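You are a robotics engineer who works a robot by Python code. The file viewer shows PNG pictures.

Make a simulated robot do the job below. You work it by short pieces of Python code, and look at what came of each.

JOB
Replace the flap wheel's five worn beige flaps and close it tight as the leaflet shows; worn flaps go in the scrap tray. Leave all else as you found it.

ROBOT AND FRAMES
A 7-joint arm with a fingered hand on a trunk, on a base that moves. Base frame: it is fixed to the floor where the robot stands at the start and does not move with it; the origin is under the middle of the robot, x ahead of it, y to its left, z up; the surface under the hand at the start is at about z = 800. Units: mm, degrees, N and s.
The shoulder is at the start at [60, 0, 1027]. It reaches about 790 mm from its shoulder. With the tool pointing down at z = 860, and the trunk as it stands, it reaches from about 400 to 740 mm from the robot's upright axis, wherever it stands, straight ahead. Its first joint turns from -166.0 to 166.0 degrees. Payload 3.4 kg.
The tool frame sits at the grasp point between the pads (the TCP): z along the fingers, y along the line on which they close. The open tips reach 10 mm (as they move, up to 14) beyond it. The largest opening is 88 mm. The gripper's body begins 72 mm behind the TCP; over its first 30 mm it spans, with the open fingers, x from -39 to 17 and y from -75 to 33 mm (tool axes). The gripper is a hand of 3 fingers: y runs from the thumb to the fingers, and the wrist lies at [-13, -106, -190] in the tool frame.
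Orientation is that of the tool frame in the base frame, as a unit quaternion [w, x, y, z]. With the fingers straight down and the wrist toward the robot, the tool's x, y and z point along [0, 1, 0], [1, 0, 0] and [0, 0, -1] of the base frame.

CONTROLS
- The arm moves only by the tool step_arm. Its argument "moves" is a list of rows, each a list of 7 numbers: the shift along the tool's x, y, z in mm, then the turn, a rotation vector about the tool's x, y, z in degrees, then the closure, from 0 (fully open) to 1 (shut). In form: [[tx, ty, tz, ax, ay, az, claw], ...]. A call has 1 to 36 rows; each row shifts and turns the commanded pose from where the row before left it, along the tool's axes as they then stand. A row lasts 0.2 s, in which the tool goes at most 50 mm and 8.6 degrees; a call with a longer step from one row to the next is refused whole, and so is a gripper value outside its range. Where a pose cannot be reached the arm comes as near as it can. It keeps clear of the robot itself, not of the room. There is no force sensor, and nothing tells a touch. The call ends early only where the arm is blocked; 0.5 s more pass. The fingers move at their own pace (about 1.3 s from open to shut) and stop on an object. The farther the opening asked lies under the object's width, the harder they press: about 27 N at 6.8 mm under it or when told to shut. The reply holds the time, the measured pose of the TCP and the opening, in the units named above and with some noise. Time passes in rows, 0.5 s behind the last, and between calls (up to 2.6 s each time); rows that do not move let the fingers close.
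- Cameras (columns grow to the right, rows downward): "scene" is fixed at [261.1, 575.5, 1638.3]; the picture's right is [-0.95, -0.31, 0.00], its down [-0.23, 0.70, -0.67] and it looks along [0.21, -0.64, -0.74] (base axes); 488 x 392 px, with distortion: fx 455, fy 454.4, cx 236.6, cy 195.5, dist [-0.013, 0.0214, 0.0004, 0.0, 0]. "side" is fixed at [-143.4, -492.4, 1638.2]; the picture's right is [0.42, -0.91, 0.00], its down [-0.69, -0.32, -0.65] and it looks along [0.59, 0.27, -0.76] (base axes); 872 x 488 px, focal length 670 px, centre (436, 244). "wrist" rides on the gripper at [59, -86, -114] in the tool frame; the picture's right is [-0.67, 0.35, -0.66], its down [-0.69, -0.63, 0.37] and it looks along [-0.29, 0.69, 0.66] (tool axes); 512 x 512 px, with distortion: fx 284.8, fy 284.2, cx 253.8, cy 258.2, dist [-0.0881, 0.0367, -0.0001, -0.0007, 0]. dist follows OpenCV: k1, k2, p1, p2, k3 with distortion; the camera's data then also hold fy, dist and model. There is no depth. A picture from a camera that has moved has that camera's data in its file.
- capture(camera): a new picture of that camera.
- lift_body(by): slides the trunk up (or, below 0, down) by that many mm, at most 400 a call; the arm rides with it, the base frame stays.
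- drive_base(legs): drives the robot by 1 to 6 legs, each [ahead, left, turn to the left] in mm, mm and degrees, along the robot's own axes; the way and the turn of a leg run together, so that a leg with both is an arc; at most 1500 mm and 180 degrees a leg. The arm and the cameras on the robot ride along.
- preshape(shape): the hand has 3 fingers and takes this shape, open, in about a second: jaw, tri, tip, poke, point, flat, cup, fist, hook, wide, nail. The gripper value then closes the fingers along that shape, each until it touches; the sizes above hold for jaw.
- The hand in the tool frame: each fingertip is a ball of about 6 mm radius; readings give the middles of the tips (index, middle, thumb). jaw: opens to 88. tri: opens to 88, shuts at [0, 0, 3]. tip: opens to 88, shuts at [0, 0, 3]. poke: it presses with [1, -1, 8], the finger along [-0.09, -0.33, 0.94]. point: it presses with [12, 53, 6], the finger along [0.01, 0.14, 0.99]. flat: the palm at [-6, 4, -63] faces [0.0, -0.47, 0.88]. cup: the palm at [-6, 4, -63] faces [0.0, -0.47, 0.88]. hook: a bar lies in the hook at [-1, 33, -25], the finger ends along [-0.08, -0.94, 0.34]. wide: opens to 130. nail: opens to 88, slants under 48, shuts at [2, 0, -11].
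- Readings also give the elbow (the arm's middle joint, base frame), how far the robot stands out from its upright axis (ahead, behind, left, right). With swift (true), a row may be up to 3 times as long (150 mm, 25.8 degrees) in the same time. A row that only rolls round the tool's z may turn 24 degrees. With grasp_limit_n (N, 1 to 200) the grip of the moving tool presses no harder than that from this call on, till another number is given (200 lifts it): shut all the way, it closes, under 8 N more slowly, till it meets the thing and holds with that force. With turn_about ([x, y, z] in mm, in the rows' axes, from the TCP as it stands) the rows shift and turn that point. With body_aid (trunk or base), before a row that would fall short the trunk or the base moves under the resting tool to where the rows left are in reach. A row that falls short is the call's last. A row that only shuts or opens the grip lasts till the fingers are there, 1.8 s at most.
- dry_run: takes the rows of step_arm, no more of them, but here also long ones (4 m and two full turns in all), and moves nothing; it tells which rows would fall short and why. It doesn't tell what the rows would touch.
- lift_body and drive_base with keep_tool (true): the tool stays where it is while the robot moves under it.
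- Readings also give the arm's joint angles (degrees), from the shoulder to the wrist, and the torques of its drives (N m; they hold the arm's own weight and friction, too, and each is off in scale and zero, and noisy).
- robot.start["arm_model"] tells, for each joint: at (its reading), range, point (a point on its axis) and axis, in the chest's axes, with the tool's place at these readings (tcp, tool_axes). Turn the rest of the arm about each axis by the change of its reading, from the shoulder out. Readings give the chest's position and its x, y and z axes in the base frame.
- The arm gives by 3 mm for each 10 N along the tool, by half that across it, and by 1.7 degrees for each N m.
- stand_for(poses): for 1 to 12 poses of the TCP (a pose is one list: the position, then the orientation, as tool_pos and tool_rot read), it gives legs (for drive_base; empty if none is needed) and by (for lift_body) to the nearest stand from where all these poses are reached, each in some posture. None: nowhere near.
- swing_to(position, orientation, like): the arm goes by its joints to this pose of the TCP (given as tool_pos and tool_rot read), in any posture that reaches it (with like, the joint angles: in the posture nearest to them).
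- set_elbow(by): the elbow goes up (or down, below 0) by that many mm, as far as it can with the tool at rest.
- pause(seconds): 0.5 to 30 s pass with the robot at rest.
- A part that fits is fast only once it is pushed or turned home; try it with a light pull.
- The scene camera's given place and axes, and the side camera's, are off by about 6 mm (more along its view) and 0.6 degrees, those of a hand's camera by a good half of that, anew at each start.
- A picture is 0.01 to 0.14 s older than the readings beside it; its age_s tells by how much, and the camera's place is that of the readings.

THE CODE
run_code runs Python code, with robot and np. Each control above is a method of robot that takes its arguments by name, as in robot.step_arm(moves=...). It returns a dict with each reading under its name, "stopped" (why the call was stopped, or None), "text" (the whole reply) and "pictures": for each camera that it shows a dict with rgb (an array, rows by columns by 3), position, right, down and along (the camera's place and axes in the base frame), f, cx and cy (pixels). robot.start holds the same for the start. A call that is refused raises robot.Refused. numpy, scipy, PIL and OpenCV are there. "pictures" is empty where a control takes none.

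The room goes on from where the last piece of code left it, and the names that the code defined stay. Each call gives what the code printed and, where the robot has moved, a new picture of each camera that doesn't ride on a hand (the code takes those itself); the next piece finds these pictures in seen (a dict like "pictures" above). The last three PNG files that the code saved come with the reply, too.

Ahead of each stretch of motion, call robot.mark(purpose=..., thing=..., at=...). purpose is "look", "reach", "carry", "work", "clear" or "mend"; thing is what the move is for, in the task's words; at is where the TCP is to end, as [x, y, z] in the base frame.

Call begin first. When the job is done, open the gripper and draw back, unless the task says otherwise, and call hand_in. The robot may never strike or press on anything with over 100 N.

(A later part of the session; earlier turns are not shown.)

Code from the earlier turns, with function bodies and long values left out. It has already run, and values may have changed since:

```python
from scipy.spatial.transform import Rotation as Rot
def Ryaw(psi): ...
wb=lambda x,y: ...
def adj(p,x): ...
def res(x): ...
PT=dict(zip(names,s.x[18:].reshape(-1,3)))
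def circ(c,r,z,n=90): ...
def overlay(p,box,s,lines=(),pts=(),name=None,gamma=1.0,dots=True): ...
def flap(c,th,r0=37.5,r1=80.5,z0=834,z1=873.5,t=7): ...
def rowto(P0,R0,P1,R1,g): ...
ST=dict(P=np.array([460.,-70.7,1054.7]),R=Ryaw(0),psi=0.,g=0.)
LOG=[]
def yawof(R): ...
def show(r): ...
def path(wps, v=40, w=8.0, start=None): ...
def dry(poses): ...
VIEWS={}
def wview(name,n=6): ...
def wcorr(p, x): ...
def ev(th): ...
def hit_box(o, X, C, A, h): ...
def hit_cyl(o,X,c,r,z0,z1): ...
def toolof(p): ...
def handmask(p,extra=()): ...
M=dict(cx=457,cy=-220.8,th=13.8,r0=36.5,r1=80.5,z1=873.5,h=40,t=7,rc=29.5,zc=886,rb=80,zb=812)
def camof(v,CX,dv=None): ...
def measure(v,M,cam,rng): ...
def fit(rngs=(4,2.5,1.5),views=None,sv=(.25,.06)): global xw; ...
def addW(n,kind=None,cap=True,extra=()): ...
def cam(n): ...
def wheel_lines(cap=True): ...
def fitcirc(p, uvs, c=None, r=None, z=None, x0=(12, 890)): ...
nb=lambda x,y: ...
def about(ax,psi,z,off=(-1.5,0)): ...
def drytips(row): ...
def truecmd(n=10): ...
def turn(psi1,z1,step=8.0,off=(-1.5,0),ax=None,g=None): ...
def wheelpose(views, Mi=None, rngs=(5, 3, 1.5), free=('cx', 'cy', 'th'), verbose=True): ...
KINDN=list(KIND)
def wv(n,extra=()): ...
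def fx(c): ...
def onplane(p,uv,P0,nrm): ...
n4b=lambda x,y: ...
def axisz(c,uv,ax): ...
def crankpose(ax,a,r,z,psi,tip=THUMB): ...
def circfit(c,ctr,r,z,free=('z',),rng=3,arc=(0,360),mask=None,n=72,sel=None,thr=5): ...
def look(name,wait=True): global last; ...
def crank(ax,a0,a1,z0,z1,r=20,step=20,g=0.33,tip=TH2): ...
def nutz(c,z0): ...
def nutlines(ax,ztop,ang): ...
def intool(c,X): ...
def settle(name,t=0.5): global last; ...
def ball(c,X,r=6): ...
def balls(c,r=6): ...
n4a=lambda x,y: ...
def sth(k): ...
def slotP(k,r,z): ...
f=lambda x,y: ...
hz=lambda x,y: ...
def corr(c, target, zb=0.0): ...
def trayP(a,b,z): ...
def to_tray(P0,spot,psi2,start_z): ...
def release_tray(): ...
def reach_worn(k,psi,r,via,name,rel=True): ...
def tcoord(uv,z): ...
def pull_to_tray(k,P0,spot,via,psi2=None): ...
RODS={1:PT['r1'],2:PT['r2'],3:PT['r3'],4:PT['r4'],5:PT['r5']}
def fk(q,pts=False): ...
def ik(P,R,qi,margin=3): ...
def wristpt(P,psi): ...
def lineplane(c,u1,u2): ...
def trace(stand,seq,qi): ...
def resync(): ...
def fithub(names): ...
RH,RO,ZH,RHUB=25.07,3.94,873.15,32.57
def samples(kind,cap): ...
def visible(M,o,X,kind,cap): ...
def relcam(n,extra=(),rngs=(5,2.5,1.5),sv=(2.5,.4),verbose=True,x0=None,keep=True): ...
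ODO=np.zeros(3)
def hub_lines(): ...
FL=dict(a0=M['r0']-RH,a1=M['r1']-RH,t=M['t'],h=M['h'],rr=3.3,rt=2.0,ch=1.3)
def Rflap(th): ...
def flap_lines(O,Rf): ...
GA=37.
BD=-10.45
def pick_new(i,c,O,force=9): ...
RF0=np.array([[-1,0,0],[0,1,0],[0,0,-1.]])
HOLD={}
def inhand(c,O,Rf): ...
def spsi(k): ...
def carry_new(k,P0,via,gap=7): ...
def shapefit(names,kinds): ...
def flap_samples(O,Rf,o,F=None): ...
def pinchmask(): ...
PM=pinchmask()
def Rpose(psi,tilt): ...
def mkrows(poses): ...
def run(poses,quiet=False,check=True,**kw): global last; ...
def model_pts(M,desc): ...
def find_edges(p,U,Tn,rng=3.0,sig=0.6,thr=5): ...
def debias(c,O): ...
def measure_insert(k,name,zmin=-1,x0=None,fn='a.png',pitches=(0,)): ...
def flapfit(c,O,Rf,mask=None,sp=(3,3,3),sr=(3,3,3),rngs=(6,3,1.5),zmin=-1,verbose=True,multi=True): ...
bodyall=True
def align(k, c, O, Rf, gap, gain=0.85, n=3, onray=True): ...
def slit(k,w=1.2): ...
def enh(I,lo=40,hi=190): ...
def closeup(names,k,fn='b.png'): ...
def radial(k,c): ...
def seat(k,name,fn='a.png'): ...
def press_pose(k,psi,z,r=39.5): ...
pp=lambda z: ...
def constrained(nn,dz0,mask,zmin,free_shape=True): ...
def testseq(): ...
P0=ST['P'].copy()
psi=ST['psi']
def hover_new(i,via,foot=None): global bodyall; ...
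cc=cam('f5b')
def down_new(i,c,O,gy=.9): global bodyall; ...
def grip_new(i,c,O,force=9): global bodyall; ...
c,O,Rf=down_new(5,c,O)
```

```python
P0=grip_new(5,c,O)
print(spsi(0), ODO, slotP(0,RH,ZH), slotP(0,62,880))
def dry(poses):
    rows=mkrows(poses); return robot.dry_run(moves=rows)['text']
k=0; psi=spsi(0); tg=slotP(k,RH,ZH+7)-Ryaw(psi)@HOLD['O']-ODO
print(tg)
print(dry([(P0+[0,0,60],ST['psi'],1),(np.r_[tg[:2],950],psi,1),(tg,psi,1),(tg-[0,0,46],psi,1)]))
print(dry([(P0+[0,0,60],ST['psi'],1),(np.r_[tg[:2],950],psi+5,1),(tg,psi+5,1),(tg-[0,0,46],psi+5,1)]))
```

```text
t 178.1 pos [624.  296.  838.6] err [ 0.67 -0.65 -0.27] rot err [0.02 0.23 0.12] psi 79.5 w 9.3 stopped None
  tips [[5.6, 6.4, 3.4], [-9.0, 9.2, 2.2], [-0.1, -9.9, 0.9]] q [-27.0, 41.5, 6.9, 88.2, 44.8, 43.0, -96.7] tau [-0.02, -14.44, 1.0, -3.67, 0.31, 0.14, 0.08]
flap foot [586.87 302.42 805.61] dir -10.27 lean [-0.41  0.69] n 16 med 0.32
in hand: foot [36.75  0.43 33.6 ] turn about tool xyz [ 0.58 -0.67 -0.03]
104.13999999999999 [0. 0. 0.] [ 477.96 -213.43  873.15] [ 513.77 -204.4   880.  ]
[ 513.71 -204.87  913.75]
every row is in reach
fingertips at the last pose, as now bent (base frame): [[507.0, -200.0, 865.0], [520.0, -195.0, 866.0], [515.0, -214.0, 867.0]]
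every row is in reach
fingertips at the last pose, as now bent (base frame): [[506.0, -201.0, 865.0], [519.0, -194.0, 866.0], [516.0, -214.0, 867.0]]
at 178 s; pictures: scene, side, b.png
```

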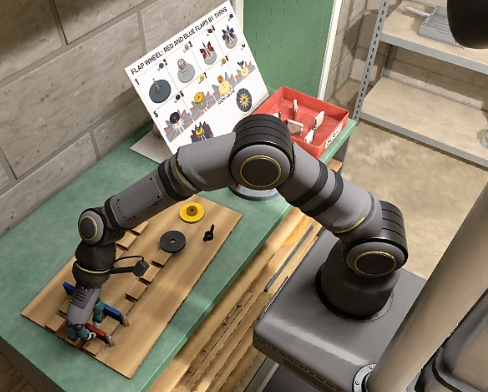

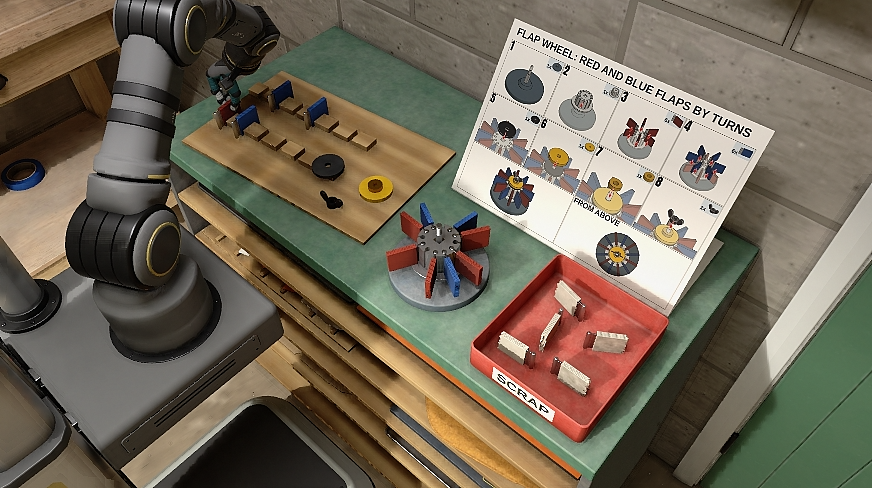

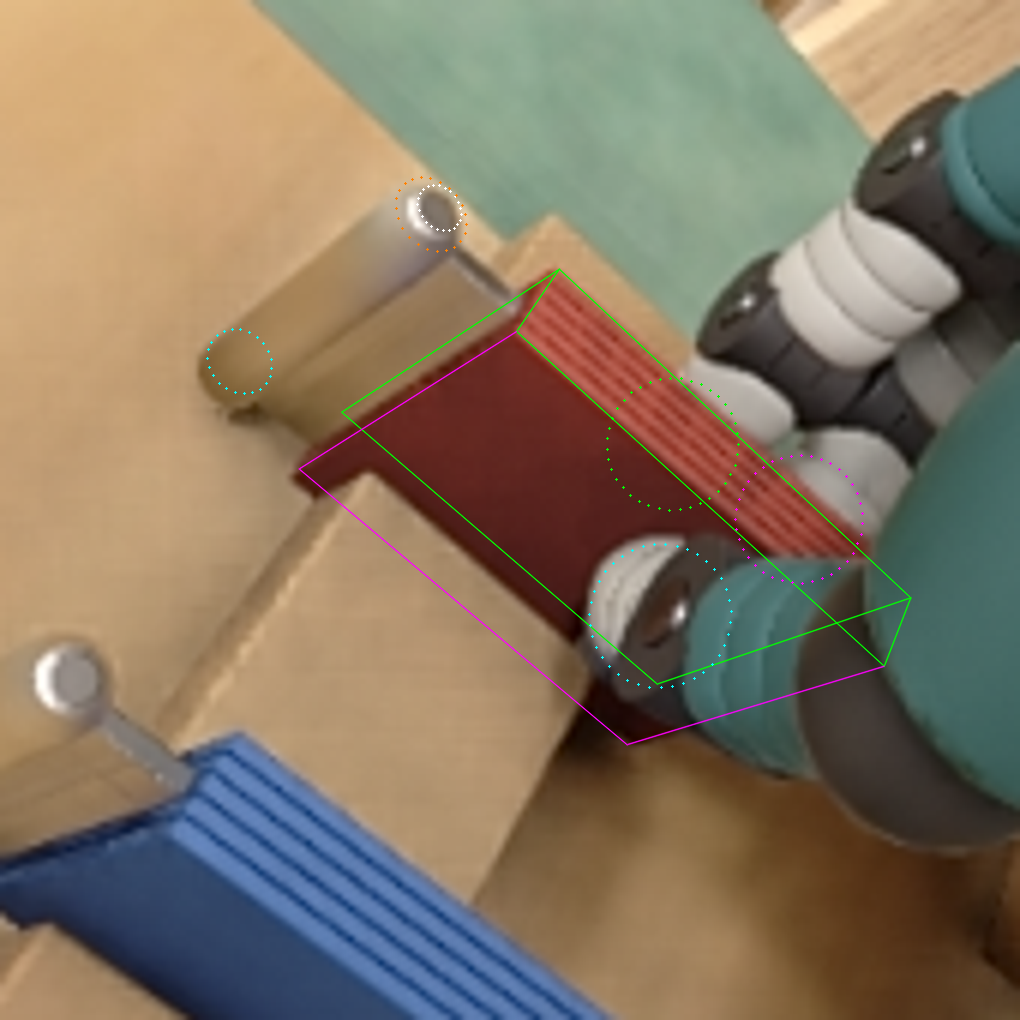

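```python
r=robot.capture(camera='wrist'); print(r['text'][:600])
print([k for k in r.keys()])
for s,l in LOG[-40:]:
    if s['g']==1: print(round(l['time'],1) if 'time' in l else '',s['P'],[np.round(t,1).tolist() for t in l[[k for k in l if 'tip' in k][0]]] if any('tip' in k for k in l) else '')
p=VIEWS['b5c']; c=cam('b5c'); c['T'],c['R']=toolof(p)
bodyall=False
O,Rf=flapfit(c,np.array([586.6,301.5,805.8]),Rflap(BD),mask=PM,sp=(2,2,1),sr=(2,1,1),zmin=14); inhand(c,O,Rf); bodyall=True
overlay(c,(120,220,290,390),6,flap_lines(O,Rf)+balls(c),name='b.png',gamma=.8)
```

```text
taken
['stopped', 'text', 'taken', 'pictures']
93.3 [ 469.66 -282.06  866.25] [[5.2, 7.6, 2.9], [-8.8, 7.9, 2.7], [0.5, -9.3, 0.8]]
97.0 [ 404.2 -496.6  839. ] [[5.3, 7.4, 2.8], [-8.8, 7.9, 2.7], [-0.1, -9.3, 1.5]]
105.4 [ 437.45 -155.48  867.61] [[4.1, 8.6, 1.9], [-9.0, 9.9, 2.6], [1.1, -9.1, 1.1]]
109.9 [ 356.8 -373.4  839.5] [[5.1, 7.8, 3.6], [-9.3, 9.4, 3.1], [0.6, -8.9, 2.4]]
118.3 [ 390.1  -200.53  866.6 ] [[5.2, 8.0, 2.7], [-9.8, 8.5, 3.0], [-0.6, -8.5, 2.1]]
122.6 [ 392.96 -417.28  839.5 ] [[5.2, 8.0, 2.7], [-10.1, 7.9, 2.1], [0.1, -9.4, 2.7]]
129.8 [ 517.93 -203.98  867.53] [[5.5, 8.2, 2.2], [-9.3, 8.7, 3.3], [0.1, -7.6, 2.4]]
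134.3 [ 472.24 -413.32  839.5 ] [[5.5, 8.2, 2.2], [-10.1, 9.0, 2.8], [0.1, -7.6, 2.4]]
146.5 [589.46 115.55 838.09] [[4.8, 5.9, 1.6], [-8.9, 6.0, 3.3], [-0.6, -10.4, 2.8]]
151.0 [ 436.98 -279.34  914.35] [[5.6, 4.6, 1.6], [-8.9, 6.0, 3.3], [-0.6, -10.4, 2.8]]
152.1 [ 436.04 -277.44  908.22] [[5.6, 4.6, 1.6], [-8.9, 6.0, 3.3], [-0.6, -10.4, 2.8]]
153.5 [ 435.85 -278.11  898.22] [[5.6, 4.6, 1.6], [-8.9, 6.0, 3.3], [-0.6, -10.4, 2.8]]
154.3 [ 435.85 -278.11  906.22] [[5.6, 4.6, 1.6], [-8.9, 6.0, 3.3], [-0.6, -10.4, 2.8]]
155.6 [ 438.14 -279.16  901.  ] [[5.6, 4.6, 1.6], [-8.9, 6.0, 3.3], [-0.6, -10.4, 2.8]]
156.7 [ 438.14 -279.16  893.  ] [[5.6, 4.6, 1.6], [-8.9, 6.0, 3.3], [-0.6, -10.4, 2.8]]
157.4 [ 437.6  -281.08  895.5 ] [[5.6, 4.6, 1.6], [-8.9, 6.0, 3.3], [1.1, -11.7, 2.2]]
158.2 [ 436.99 -283.2   896.5 ] [[5.6, 4.6, 1.6], [-8.9, 6.0, 3.3], [1.1, -11.7, 2.2]]
159.5 [ 436.77 -281.06  888.5 ] [[5.6, 4.6, 1.6], [-8.9, 6.0, 3.3], [1.1, -11.7, 2.2]]
160.7 [ 437.32 -279.13  876.5 ] [[5.6, 4.6, 1.6], [-8.9, 6.0, 3.3], [1.1, -11.7, 2.2]]
161.9 [ 437.21 -279.52  861.5 ] [[5.6, 4.6, 1.6], [-8.9, 6.0, 3.3], [1.1, -11.7, 2.2]]
178.1 [623.33 296.65 838.87] [[5.6, 6.4, 3.4], [-9.0, 9.2, 2.2], [-0.1, -9.9, 0.9]]
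flap foot [587.05 302.07 805.85] dir -8.66 lean [-1.23  0.26] n 30 med 0.3
in hand: foot [36.51  0.13 33.36] turn about tool xyz [ 0.04 -1.41 -1.64]
at 178 s; pictures: b.png
```

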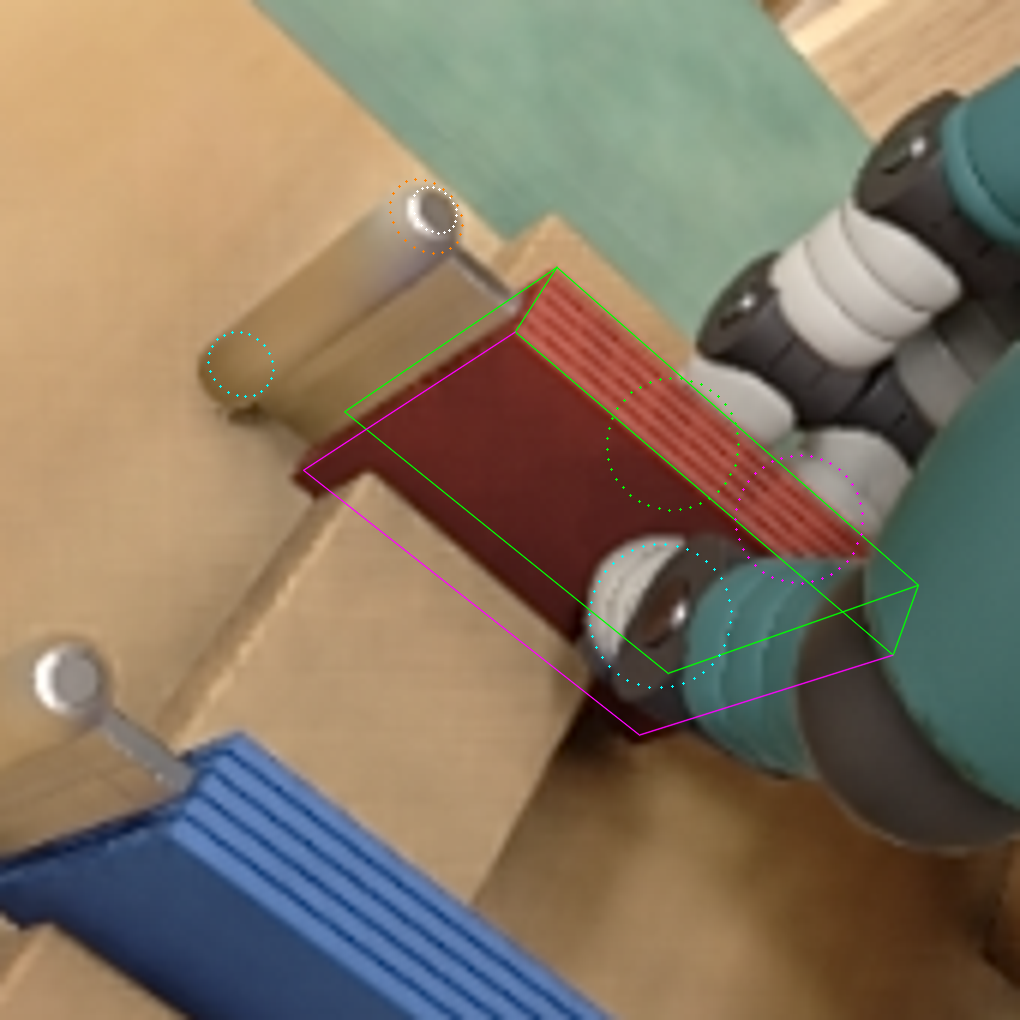

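```python
HOLD['O']=np.array([36.9,-1.2,32.8]); HOLD['R']=RF0.copy()
def carry_new(k,P0,via,gap=7,rad=.7):
    psi0=ST['psi']; psi=spsi(k); tg=slotP(k,RH+rad,ZH+gap)-Ryaw(psi)@HOLD['O']-ODO
    robot.mark(purpose='carry',thing='new %s flap'%('red' if k%2==0 else 'blue'),at=list(tg-[0,0,gap+39]))
    up=[(P0+[0,0,z],psi0,1.0) for z in(3,9,18,32)]
    run(up+path(via+[(tg+[0,0,24],psi,1,24),(tg,psi,1,11)],start=up[-1],v=40))
carry_new(0,P0,[(np.array([610,250,915.]),82,1),(np.array([540,-60,950.]),98,1)])
c,O,Rf=measure_insert(0,'i0a')
```

```text
t 182.8 pos [ 514.2 -205.   912. ] err [ 0.07 -1.92 -0.95] rot err [-0.1  -0.13 -0.  ] psi 104.1 w 7.8 stopped None
  tips [[5.6, 6.4, 3.4], [-8.5, 7.8, 2.1], [0.3, -9.7, 1.7]] q [22.7, 51.6, -9.8, 56.2, 25.0, 105.7, -152.5] tau [-0.14, -16.9, -0.72, -3.64, 0.18, 0.31, 0.05]
i0a hand true [ 513.52 -207.08  913.24] yaw 104.89 true-read [ 0.42 -1.28  1.16  0.2  -0.11  0.7 ] n 275 med 0.26 play [ 0.6 -5.6  0.5  0.4  0.4  0.2 -0.1 -6.3]
in hand: foot [35.49 -3.33 33.99] turn about tool xyz [ 1.14 -2.66 -3.43]
score 46 foot-hole: radial 0.67 side -6.58 height 6.39 | along the ray radial 1.51 side -3.04 | lean radial -2.94 side 1.06 yaw 4.20
at 183 s; pictures: scene, side, a.png
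```

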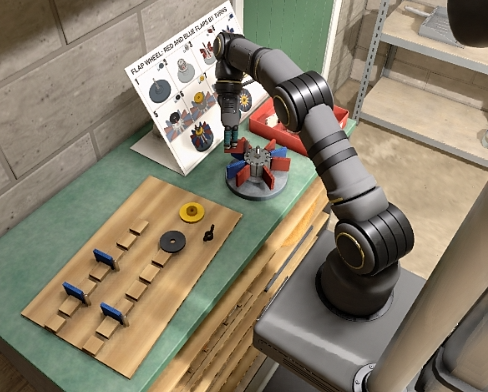

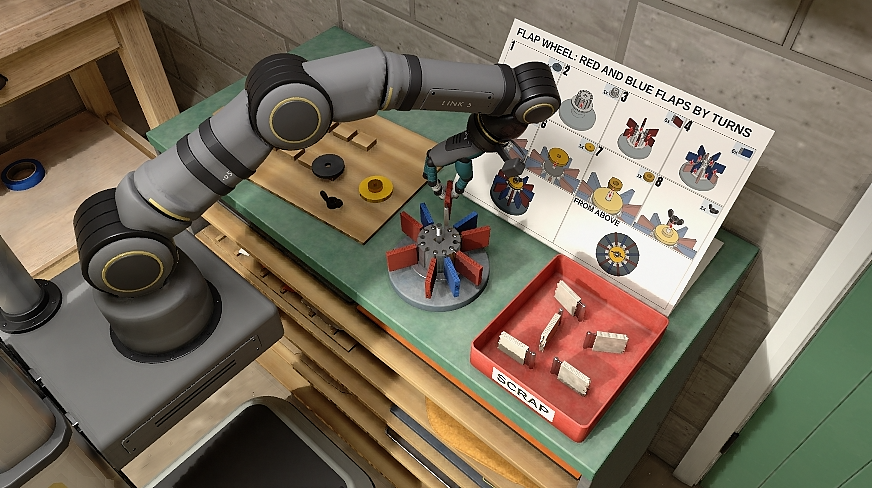

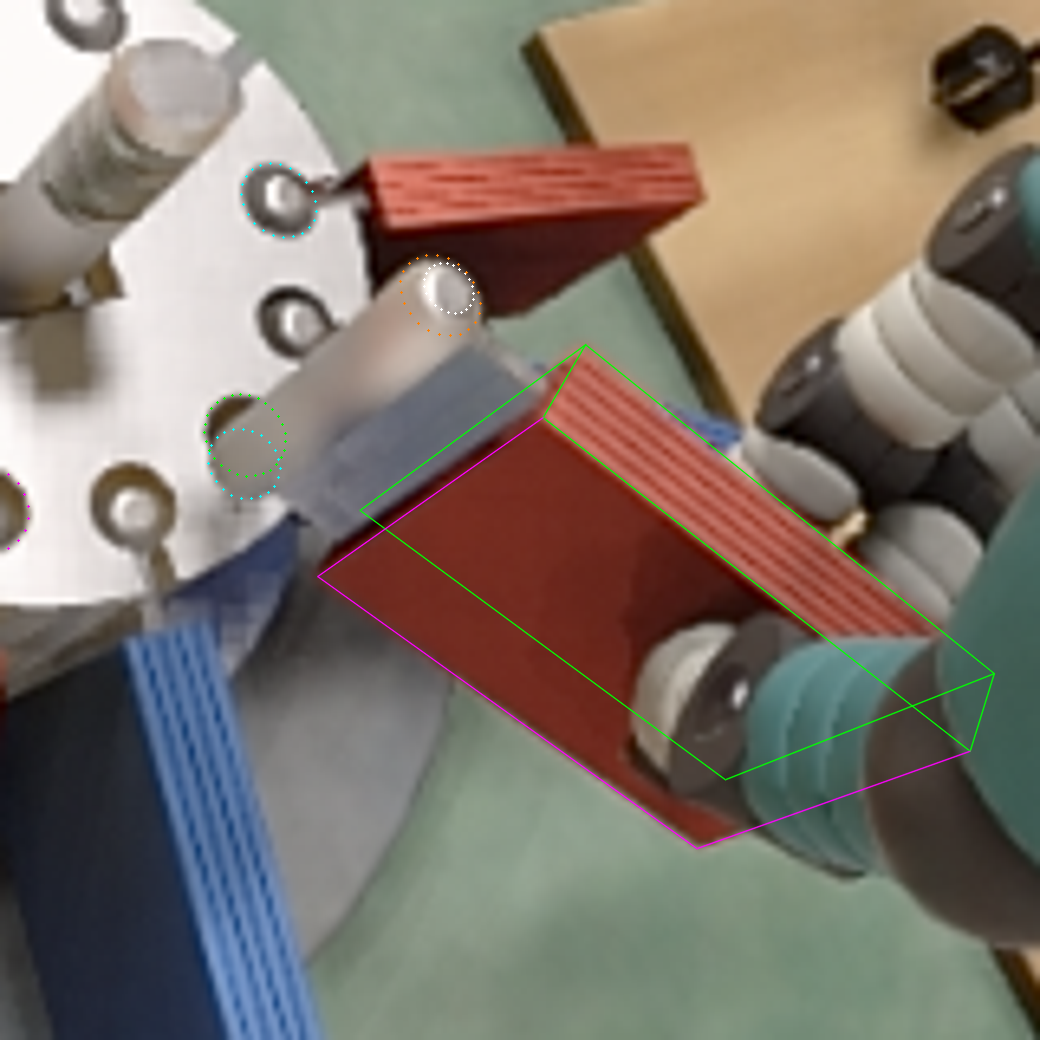

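```python
def align(k,c,O,Rf,gap,gain=.85,n=3,onray=True,rad=.6,lean=-1.0,side=0.):
    # stand the flap upright (top leaning a little inward); bring its foot onto the camera's line of sight to the hole
    Rt=Rot.from_rotvec(np.radians(lean)*ev(sth(k)+90)).as_matrix()@Rflap(sth(k))
    rv=gain*Rot.from_matrix(Rt@Rf.T).as_rotvec(); dR=Rot.from_rotvec(rv).as_matrix()
    v=dR@(O-c['position']); v=v/-v[2]; foot=slotP(k,RH+rad,ZH)+side*ev(sth(k)+90)-gap*(v if onray else np.array([0,0,-1.]))
    Tn=foot-dR@(O-c['T']); P1=ST['P']+Tn-c['T']; psi=ST['psi']+np.degrees(rv[2])
    tl=np.degrees(Rot.from_matrix(Ryaw(psi).T@dR@ST['R']).as_rotvec()); P0,p0,t0=ST['P'].copy(),ST['psi'],ST['tilt'].copy()
    print('shift',P1-P0,'psi',round(psi,2),'tilt',tl); assert np.linalg.norm((P1-P0)[:2])<12 and np.abs(tl).max()<9
    return [(P0+(P1-P0)*[f,f,(i+1)/n],p0+(psi-p0)*f,1.,t0+(tl-t0)*f) for i,f in enumerate(np.minimum(1,np.arange(1,n+1)/(n-1)))]
Rt=Rot.from_rotvec(np.radians(-1)*ev(sth(0)+90)).as_matrix()@Rflap(sth(0)); print(np.degrees(Rt[:,2]@ev(sth(0))))
ps=align(0,c,O,Rf,2.5,onray=False,side=-.6)
run(ps)
c,O,Rf=measure_insert(0,'i0b',x0=c['x'])
```

```text
-0.9999492312032947
shift [ 0.22  3.32 -4.86] psi 100.6 tilt [-0.97  1.65  0.  ]
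t 183.8 pos [ 514.5 -200.7  906.4] err [ 0.15 -0.95 -1.69] rot err [ 0.21  0.01 -0.05] psi 100.6 w 7.5 stopped None
  tips [[5.6, 6.4, 3.4], [-9.3, 8.1, 2.8], [0.3, -9.7, 1.7]] q [22.6, 52.4, -9.8, 56.2, 26.4, 105.6, -148.6] tau [-0.16, -16.94, -0.49, -3.6, 0.19, 0.35, 0.01]
i0b hand true [ 513.93 -202.86  908.83] yaw 101.35 true-read [-1.53 -1.99  1.21  0.02 -0.13  0.73] n 267 med 0.28 play [ 0.6 -5.7  0.5  0.2  0.2  0.1 -0.1 -6.3]
in hand: foot [35.57 -2.62 34.02] turn about tool xyz [ 1.3  -2.48 -2.78]
score 50 foot-hole: radial 0.97 side 1.03 height 2.92 | along the ray radial 1.37 side 2.71 | lean radial -1.11 side 0.16 yaw -0.01
at 184 s; pictures: scene, side, a.png
```

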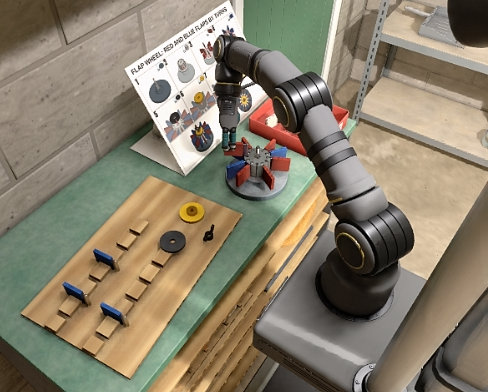

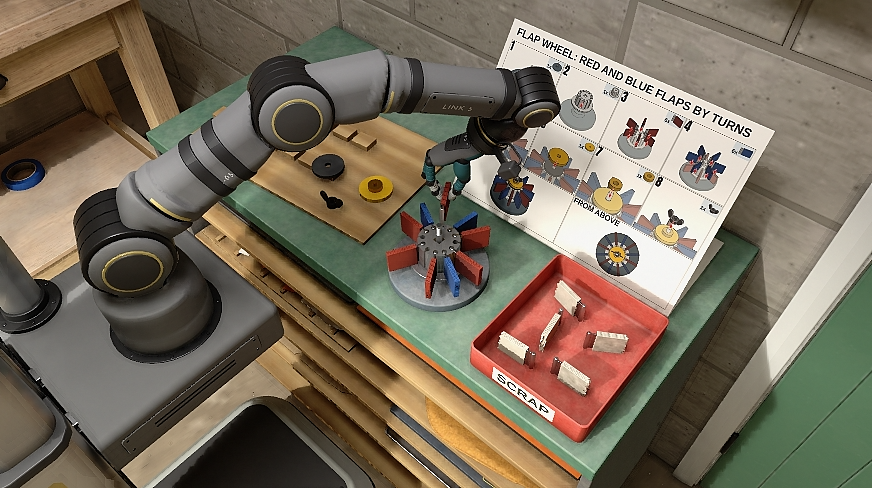

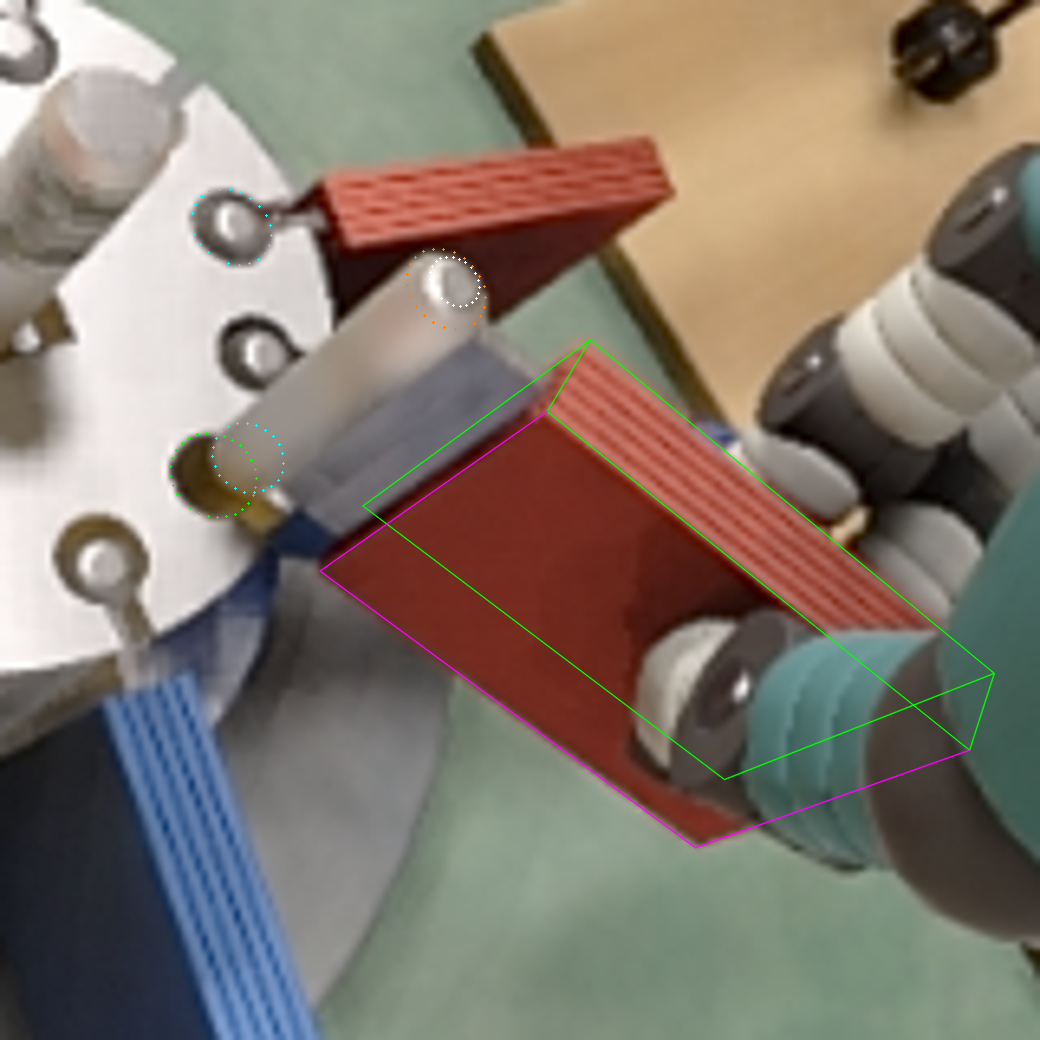

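```python
def nudge(k,rad,side,dzs,g=1.):
    P=ST['P']+rad*ev(sth(k))+side*ev(sth(k)+90)
    return run([(P+[0,0,dz],ST['psi'],g) for dz in dzs])
nudge(0,-.1,-1.3,[-.5,-2.5,-4.5,-6.5])
c,O,Rf=measure_insert(0,'i0c',x0=c['x'],zmin=7,pitches=(0,3))
```

```text
t 185.0 pos [ 514.3 -202.9  901. ] err [-0.27 -1.86 -0.59] rot err [ 0.21  0.01 -0.05] psi 100.6 w 7.3 stopped None
  tips [[5.6, 6.4, 3.4], [-8.9, 7.6, 2.1], [1.6, -8.8, 1.9]] q [22.8, 53.2, -9.7, 56.0, 26.3, 105.1, -149.0] tau [-0.2, -16.1, -0.49, -3.6, 0.21, 0.37, 0.05]
i0c hand true [ 513.76 -204.32  902.21] yaw 101.39 true-read [-1.54 -1.3   0.23  0.07 -0.2   0.74] n 262 med 0.28 play [ 0.6 -5.6  0.6  0.3  0.2  0.2 -0.2 -6.3]
in hand: foot [35.94 -2.38 33.53] turn about tool xyz [ 1.19 -2.56 -1.81]
score 42 foot-hole: radial 0.02 side -0.10 height -3.19 | along the ray radial -0.35 side -1.95 | lean radial -1.17 side 0.00 yaw -0.94
at 185 s; pictures: scene, side, a.png
```

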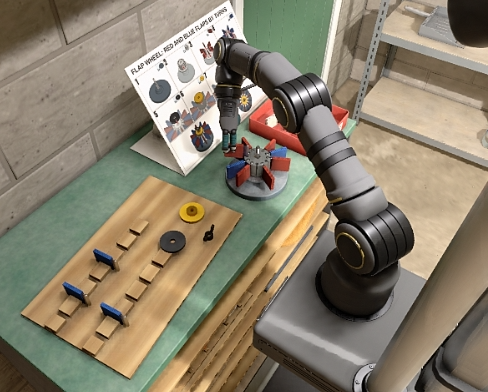

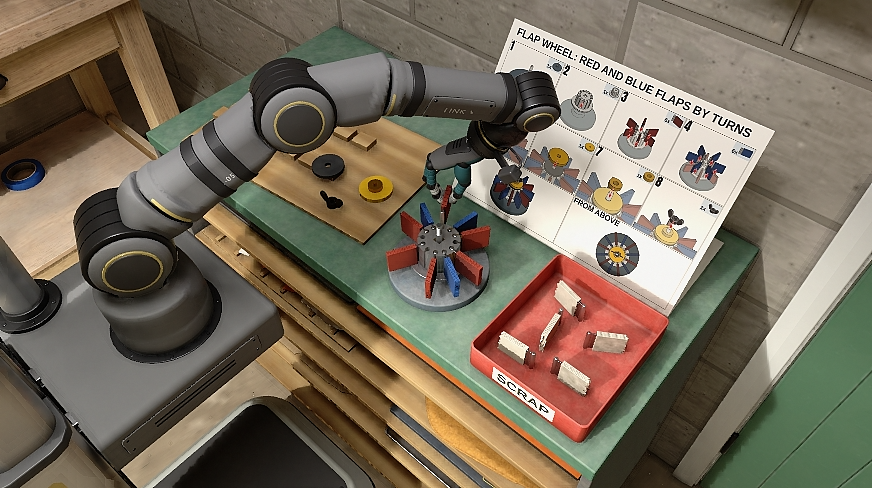

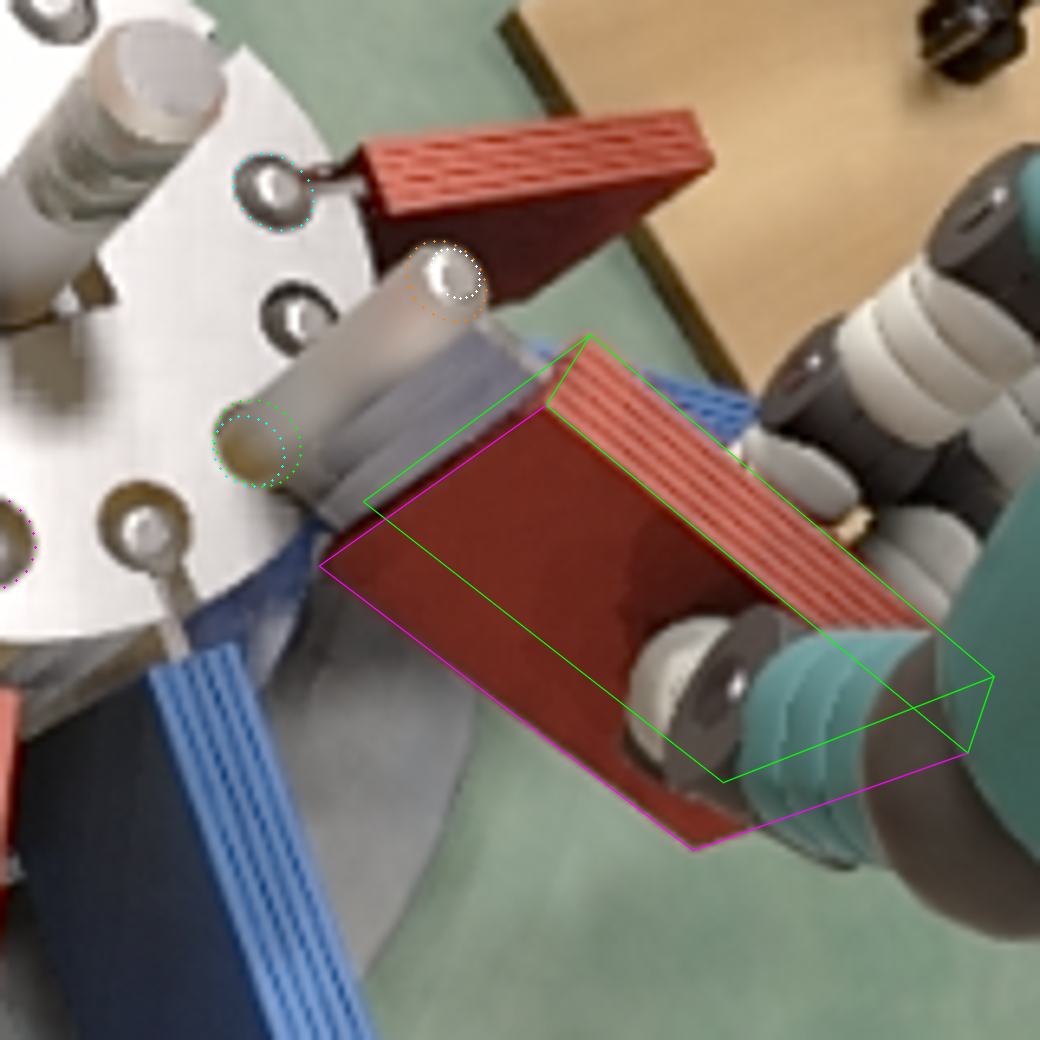

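```python
nudge(0,.4,.3,[-2.5,-6,-10,-14,-17])
c,O,Rf=measure_insert(0,'i0d',x0=c['x'],zmin=24,pitches=(0,3))
```

```text
t 186.4 pos [ 514.1 -202.2  883.4] err [-0.79 -1.55 -1.19] rot err [ 0.1  -0.   -0.04] psi 100.6 w 7.3 stopped None
  tips [[5.6, 6.4, 3.4], [-8.9, 7.6, 2.1], [1.6, -8.8, 1.9]] q [21.4, 54.6, -12.2, 57.4, 27.9, 103.2, -150.7] tau [-0.19, -15.96, -0.45, -3.41, 0.21, 0.38, 0.08]
i0d hand true [ 513.62 -203.42  884.71] yaw 101.43 true-read [ 1.06 -0.5   1.3   0.1  -0.08  0.76] n 255 med 0.31 play [ 0.3 -5.5  0.6  0.2  0.4  0.2 -0.2 -6.3]
in hand: foot [35.96 -3.12 33.71] turn about tool xyz [ 1.93 -2.36 -2.68]
score 39 foot-hole: radial -0.26 side 0.31 height -20.83 | along the ray radial -2.73 side -11.94 | lean radial -0.89 side 0.72 yaw -0.01
at 186 s; pictures: scene, side, a.png
```

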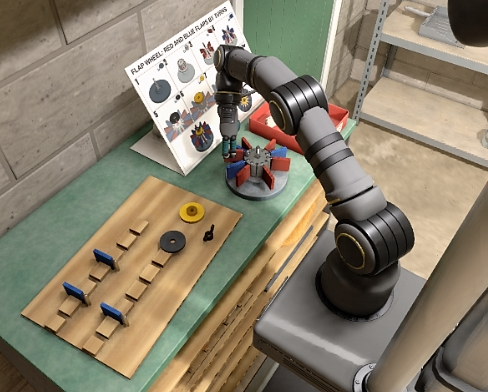

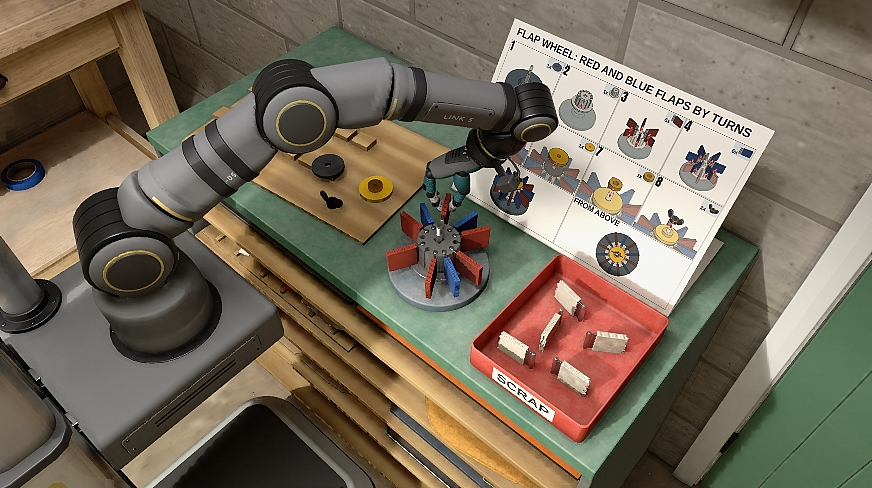

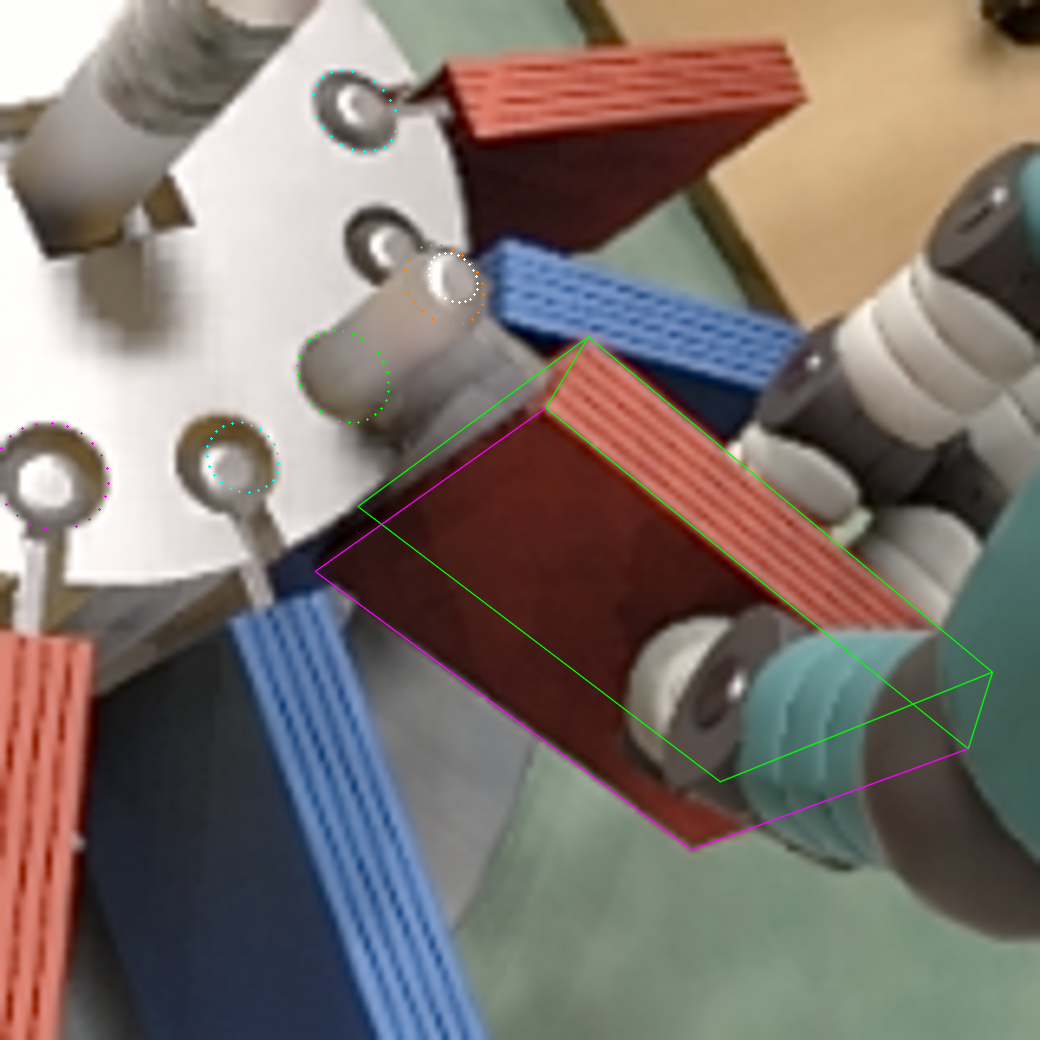

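```python
nudge(0,.3,0,[-4,-8,-11.5,-14.5])
c,O,Rf=measure_insert(0,'i0e',x0=c['x'],zmin=37,pitches=(0,4))
```

```text
t 187.5 pos [ 514.1 -201.5  870.6] err [-1.08 -0.92  0.51] rot err [ 0.21  0.01 -0.05] psi 100.6 w 8.3 stopped None
  tips [[5.6, 6.4, 3.4], [-8.9, 7.6, 2.1], [0.0, -9.1, 2.0]] q [21.5, 55.9, -11.9, 57.6, 27.9, 101.7, -151.1] tau [-0.39, -16.6, -0.46, -3.38, 0.3, 0.35, 0.01]
i0e hand true [ 514.43 -203.25  871.52] yaw 101.42 true-read [-1.44 -1.43  0.63  0.2  -0.03  0.75] n 253 med 0.32 play [ 0.4 -5.6  0.6  0.3  0.3 -0.  -0.3 -6.4]
in hand: foot [37.05 -3.17 33.56] turn about tool xyz [ 1.49 -3.08 -2.38]
score 29 foot-hole: radial -1.14 side 0.21 height -33.85 | along the ray radial -4.49 side -19.47 | lean radial -1.61 side 0.31 yaw -0.34
at 188 s; pictures: scene, side, a.png
```

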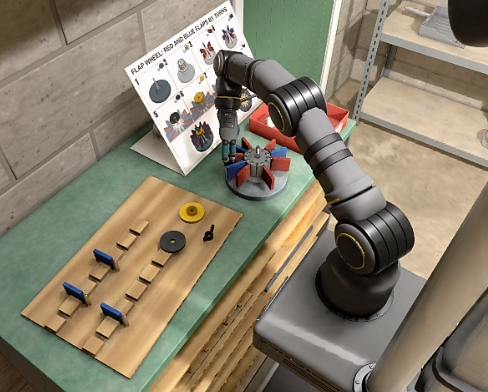

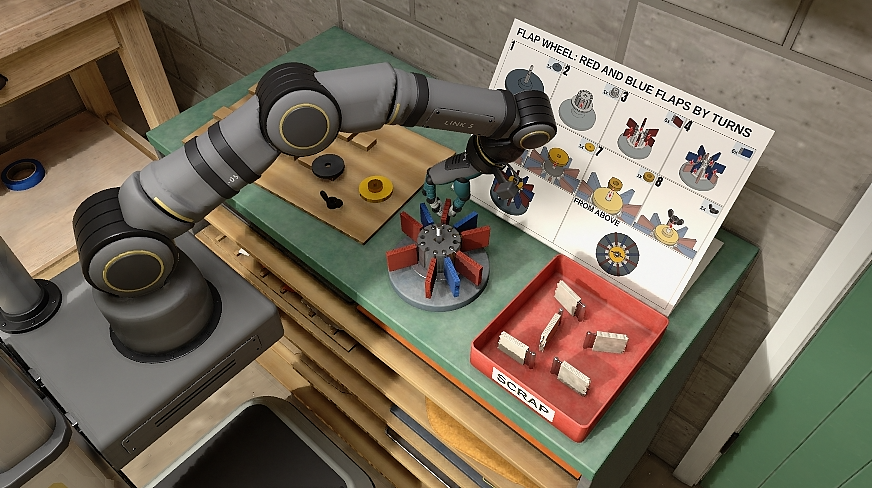

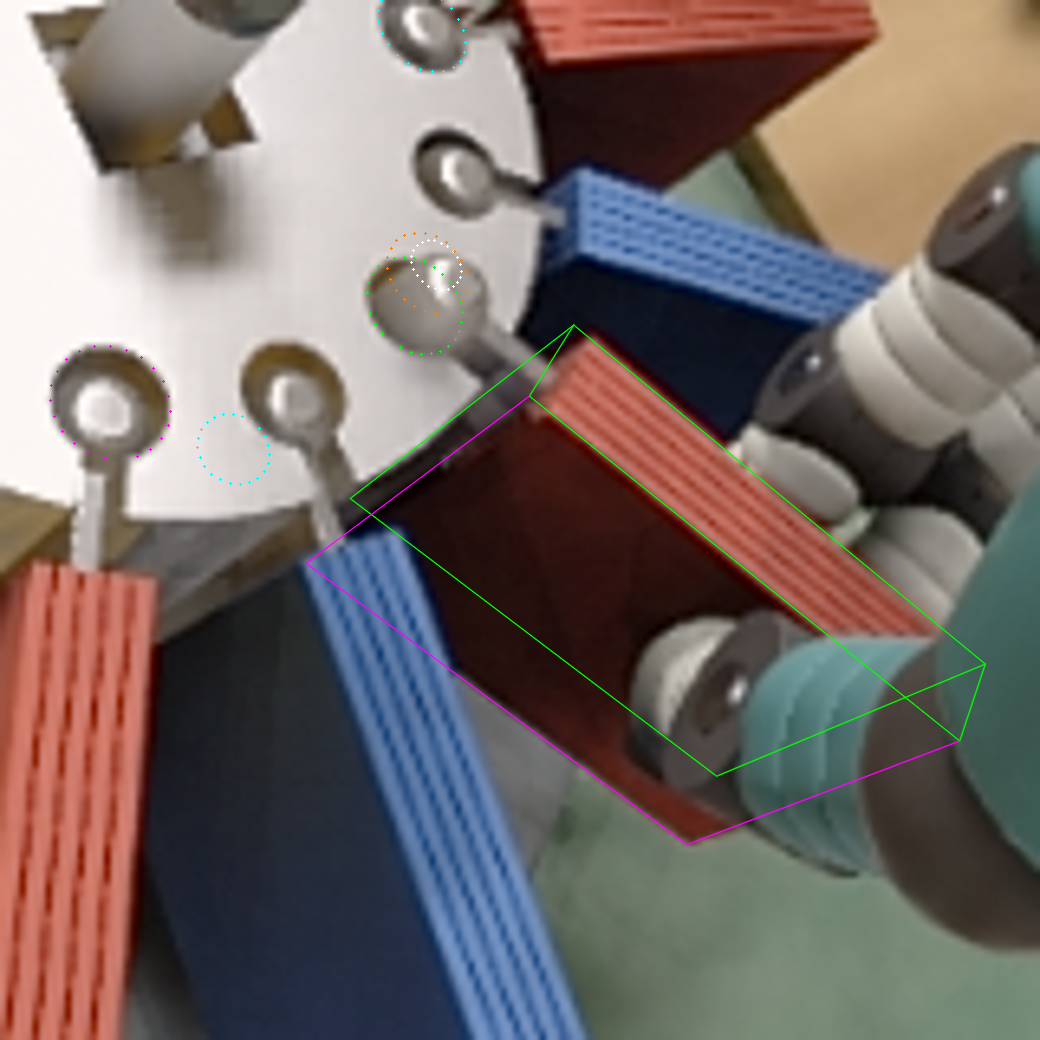

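```python
HOLD['O']=np.array([35.96,-3.0,33.7])
nudge(0,0,0,[-2.5,-5,-7])
p=look('i0f'); c=relcam('i0f',extra=[np.array([[170,260],[215,255],[280,320],[240,365],[165,305]])],x0=c['x'])
overlay(c,(120,215,280,375),6.5,flap_lines(slotP(0,RH,872.8-FL['h']),Rflap(sth(0)))+[circ(slotP(0,RH,ZH),RO,ZH,30)],name='a.png',gamma=.7)
```

```text
t 188.4 pos [ 515.6 -200.7  864.3] err [ 0.42 -0.12  1.21] rot err [ 0.11 -0.12  0.07] psi 100.6 w 8.8 stopped None
  tips [[5.2, 7.2, 1.2], [-8.9, 7.6, 2.1], [0.0, -9.1, 2.0]] q [21.6, 56.5, -11.7, 57.8, 27.8, 100.9, -151.4] tau [0.03, -14.08, -0.46, -3.21, 0.11, -0.06, 0.01]
i0f hand true [ 514.36 -203.34  865.18] yaw 101.42 true-read [-0.66 -1.59  0.53  0.05 -0.2   0.86] n 274 med 0.31 play [ 0.4 -5.6  0.7  0.4  0.3  0.1 -0.2 -6.4]
at 188 s; pictures: scene, side, a.png
```

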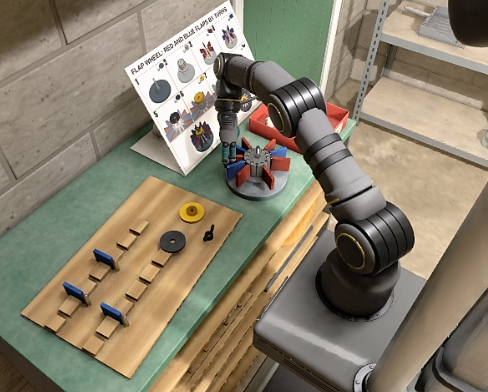

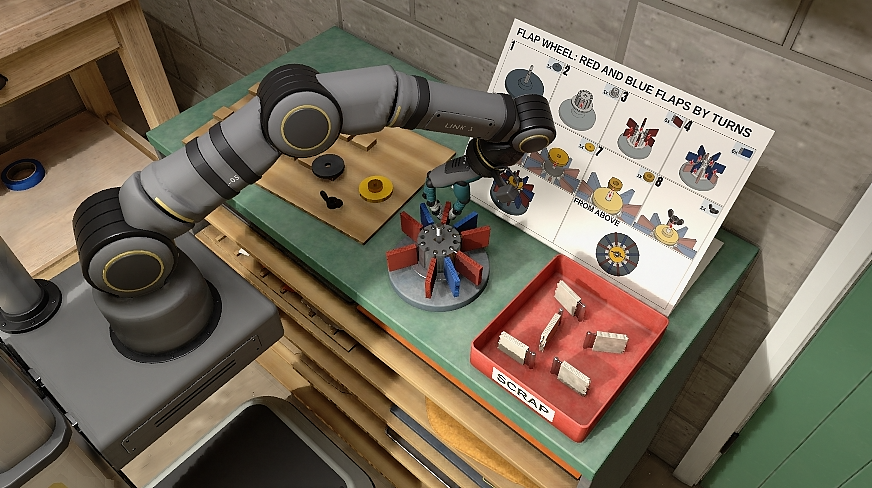

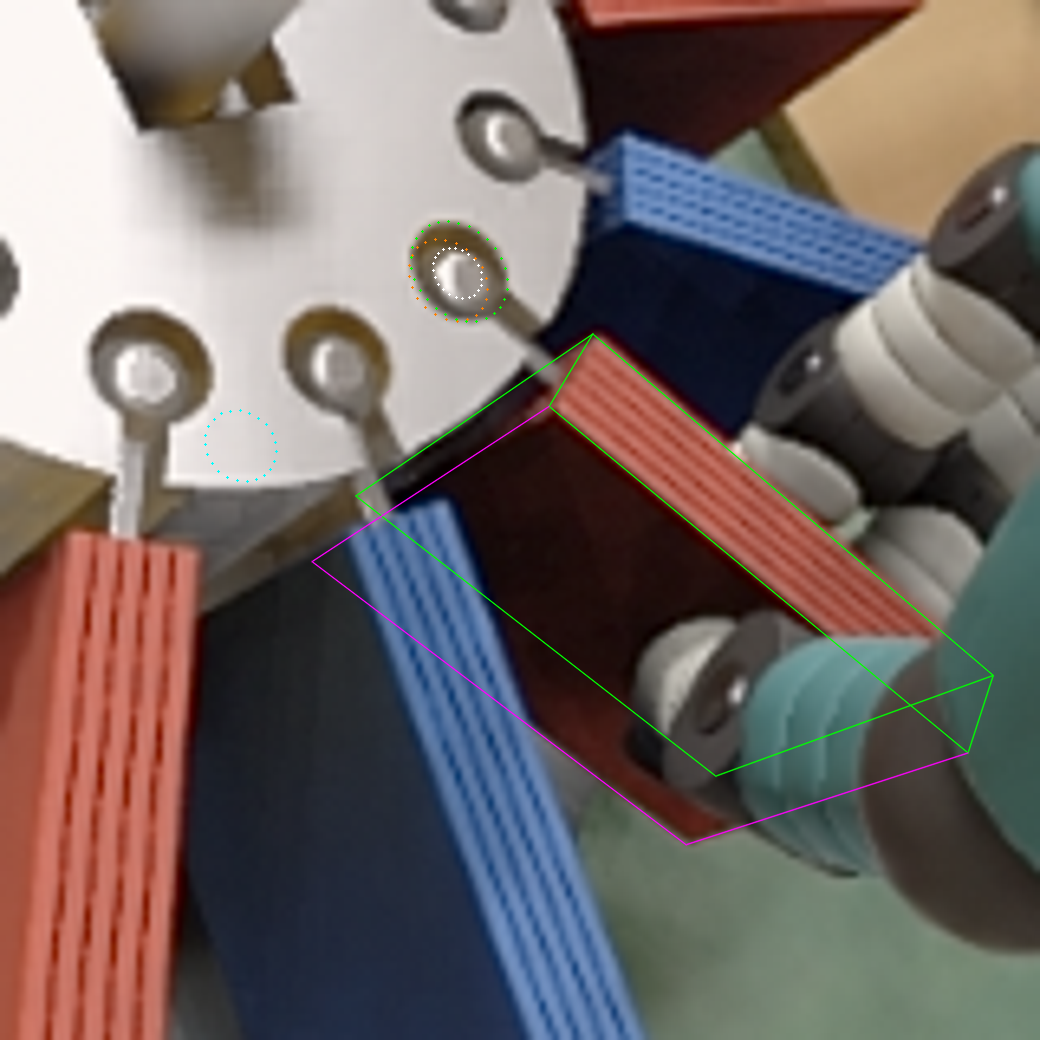

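```python
def release(k,g=.84,top=925):
    P=ST['P'].copy(); psi=ST['psi']; t=ST['tilt'].copy()
    robot.mark(purpose='clear',thing='new %s flap'%('red' if k%2==0 else 'blue'),at=[P[0],P[1],top])
    run([(P+[0,0,1],psi,g,t),(P+[0,0,1.5],psi,g,t),(P+[0,0,7],psi,g,t),(P+[0,0,20],psi,g,t*.6),(P+[0,0,40],psi,.8,t*0)],quiet=True)
    KINDN[k]='r' if k%2==0 else 'b'; M['d%d'%k]=0.
print(type(KINDN),KINDN)
def hover_new(i,via,foot=None,pre=()):
    foot=np.r_[RODS[i][:2],806.] if foot is None else foot
    tg=foot+GA*ev(BD)+[0,0,60]; psi=BD+90
    robot.mark(purpose='reach',thing='new %s flap'%('red' if i in(1,5) else 'blue'),at=list(tg-[0,0,27]))
    run(path(via+[(tg+[-2,-5,26],psi-1,.8,30),(tg,psi,.8,16)],v=42))
    p=look('b%da'%i); c=cam('b%da'%i); c['T'],c['R']=toolof(p)
    global bodyall; bodyall=False
    O,Rf=flapfit(c,foot,Rflap(BD),mask=PM,sp=(4,4,.7),sr=(.7,.7,2),zmin=14)
    bodyall=True
    print('foot in tool',intool(c,O)); overlay(c,(90,220,290,420),5,flap_lines(O,Rf)+balls(c),name='a.png',gamma=.8); return c,O,Rf
# place of the blue flaps from the picture taken over red #5
c5=cam('b5b'); c5['T'],c5['R']=toolof(VIEWS['b5b'])
for n_ in('b5b','f5b'):
  c5=cam(n_)
  for i in(4,3):
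    bodyall=False
    O_,R_=flapfit(c5,np.r_[RODS[i][:2]+[0,1.5],806.],Rflap(BD),sp=(3,3,.5),sr=(.5,.5,1),zmin=14,mask=PM); bodyall=True
```

```text
<class 'list'> ['-', 'b', 'r', '-', 'r', '-', 'r', 'b', 'r', '-', 'r', 'b']
flap foot [578.65 256.29 805.78] dir -10.52 lean [-0.17  0.28] n 47 med 0.22
flap foot [670.9  239.37 805.99] dir -10.45 lean [-0.27  0.06] n 47 med 0.22
flap foot [577.55 256.49 806.54] dir -10.69 lean [-0.51  0.16] n 47 med 0.23
flap foot [670.79 239.48 806.24] dir -10.73 lean [-0.62  0.09] n 52 med 0.22
at 188 s; pictures: none, as the robot has not moved
```

```python
RODS[4]=np.array([578.2,256.4]); RODS[3]=np.array([670.85,239.4]); RODS[2]=np.array([654.8,149.])
release(0)
c,O,Rf=hover_new(4,[(np.array([530,-150,935.]),98,.8),(np.array([590,150,915.]),83,.8)])
```

```text
t 193.0 pos [614.3 248.4 865. ] err [-0.29 -1.29 -1.  ] rot err [-0.11  0.01 -0.1 ] psi 79.5 w 16.7 stopped None
  tips [[5.1, 14.3, 3.6], [-9.9, 15.1, 3.0], [0.5, -14.9, 1.1]] q [-23.6, 34.6, 3.8, 94.0, 46.1, 47.6, -100.9] tau [0.48, -14.24, 0.82, -3.49, 0.46, -0.01, 0.01]
flap foot [576.4  255.87 805.85] dir -10.27 lean [ 0.19 -0.3 ] n 28 med 0.27
foot in tool [39.46  0.76 58.69]
at 193 s; pictures: scene, side, a.png
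```

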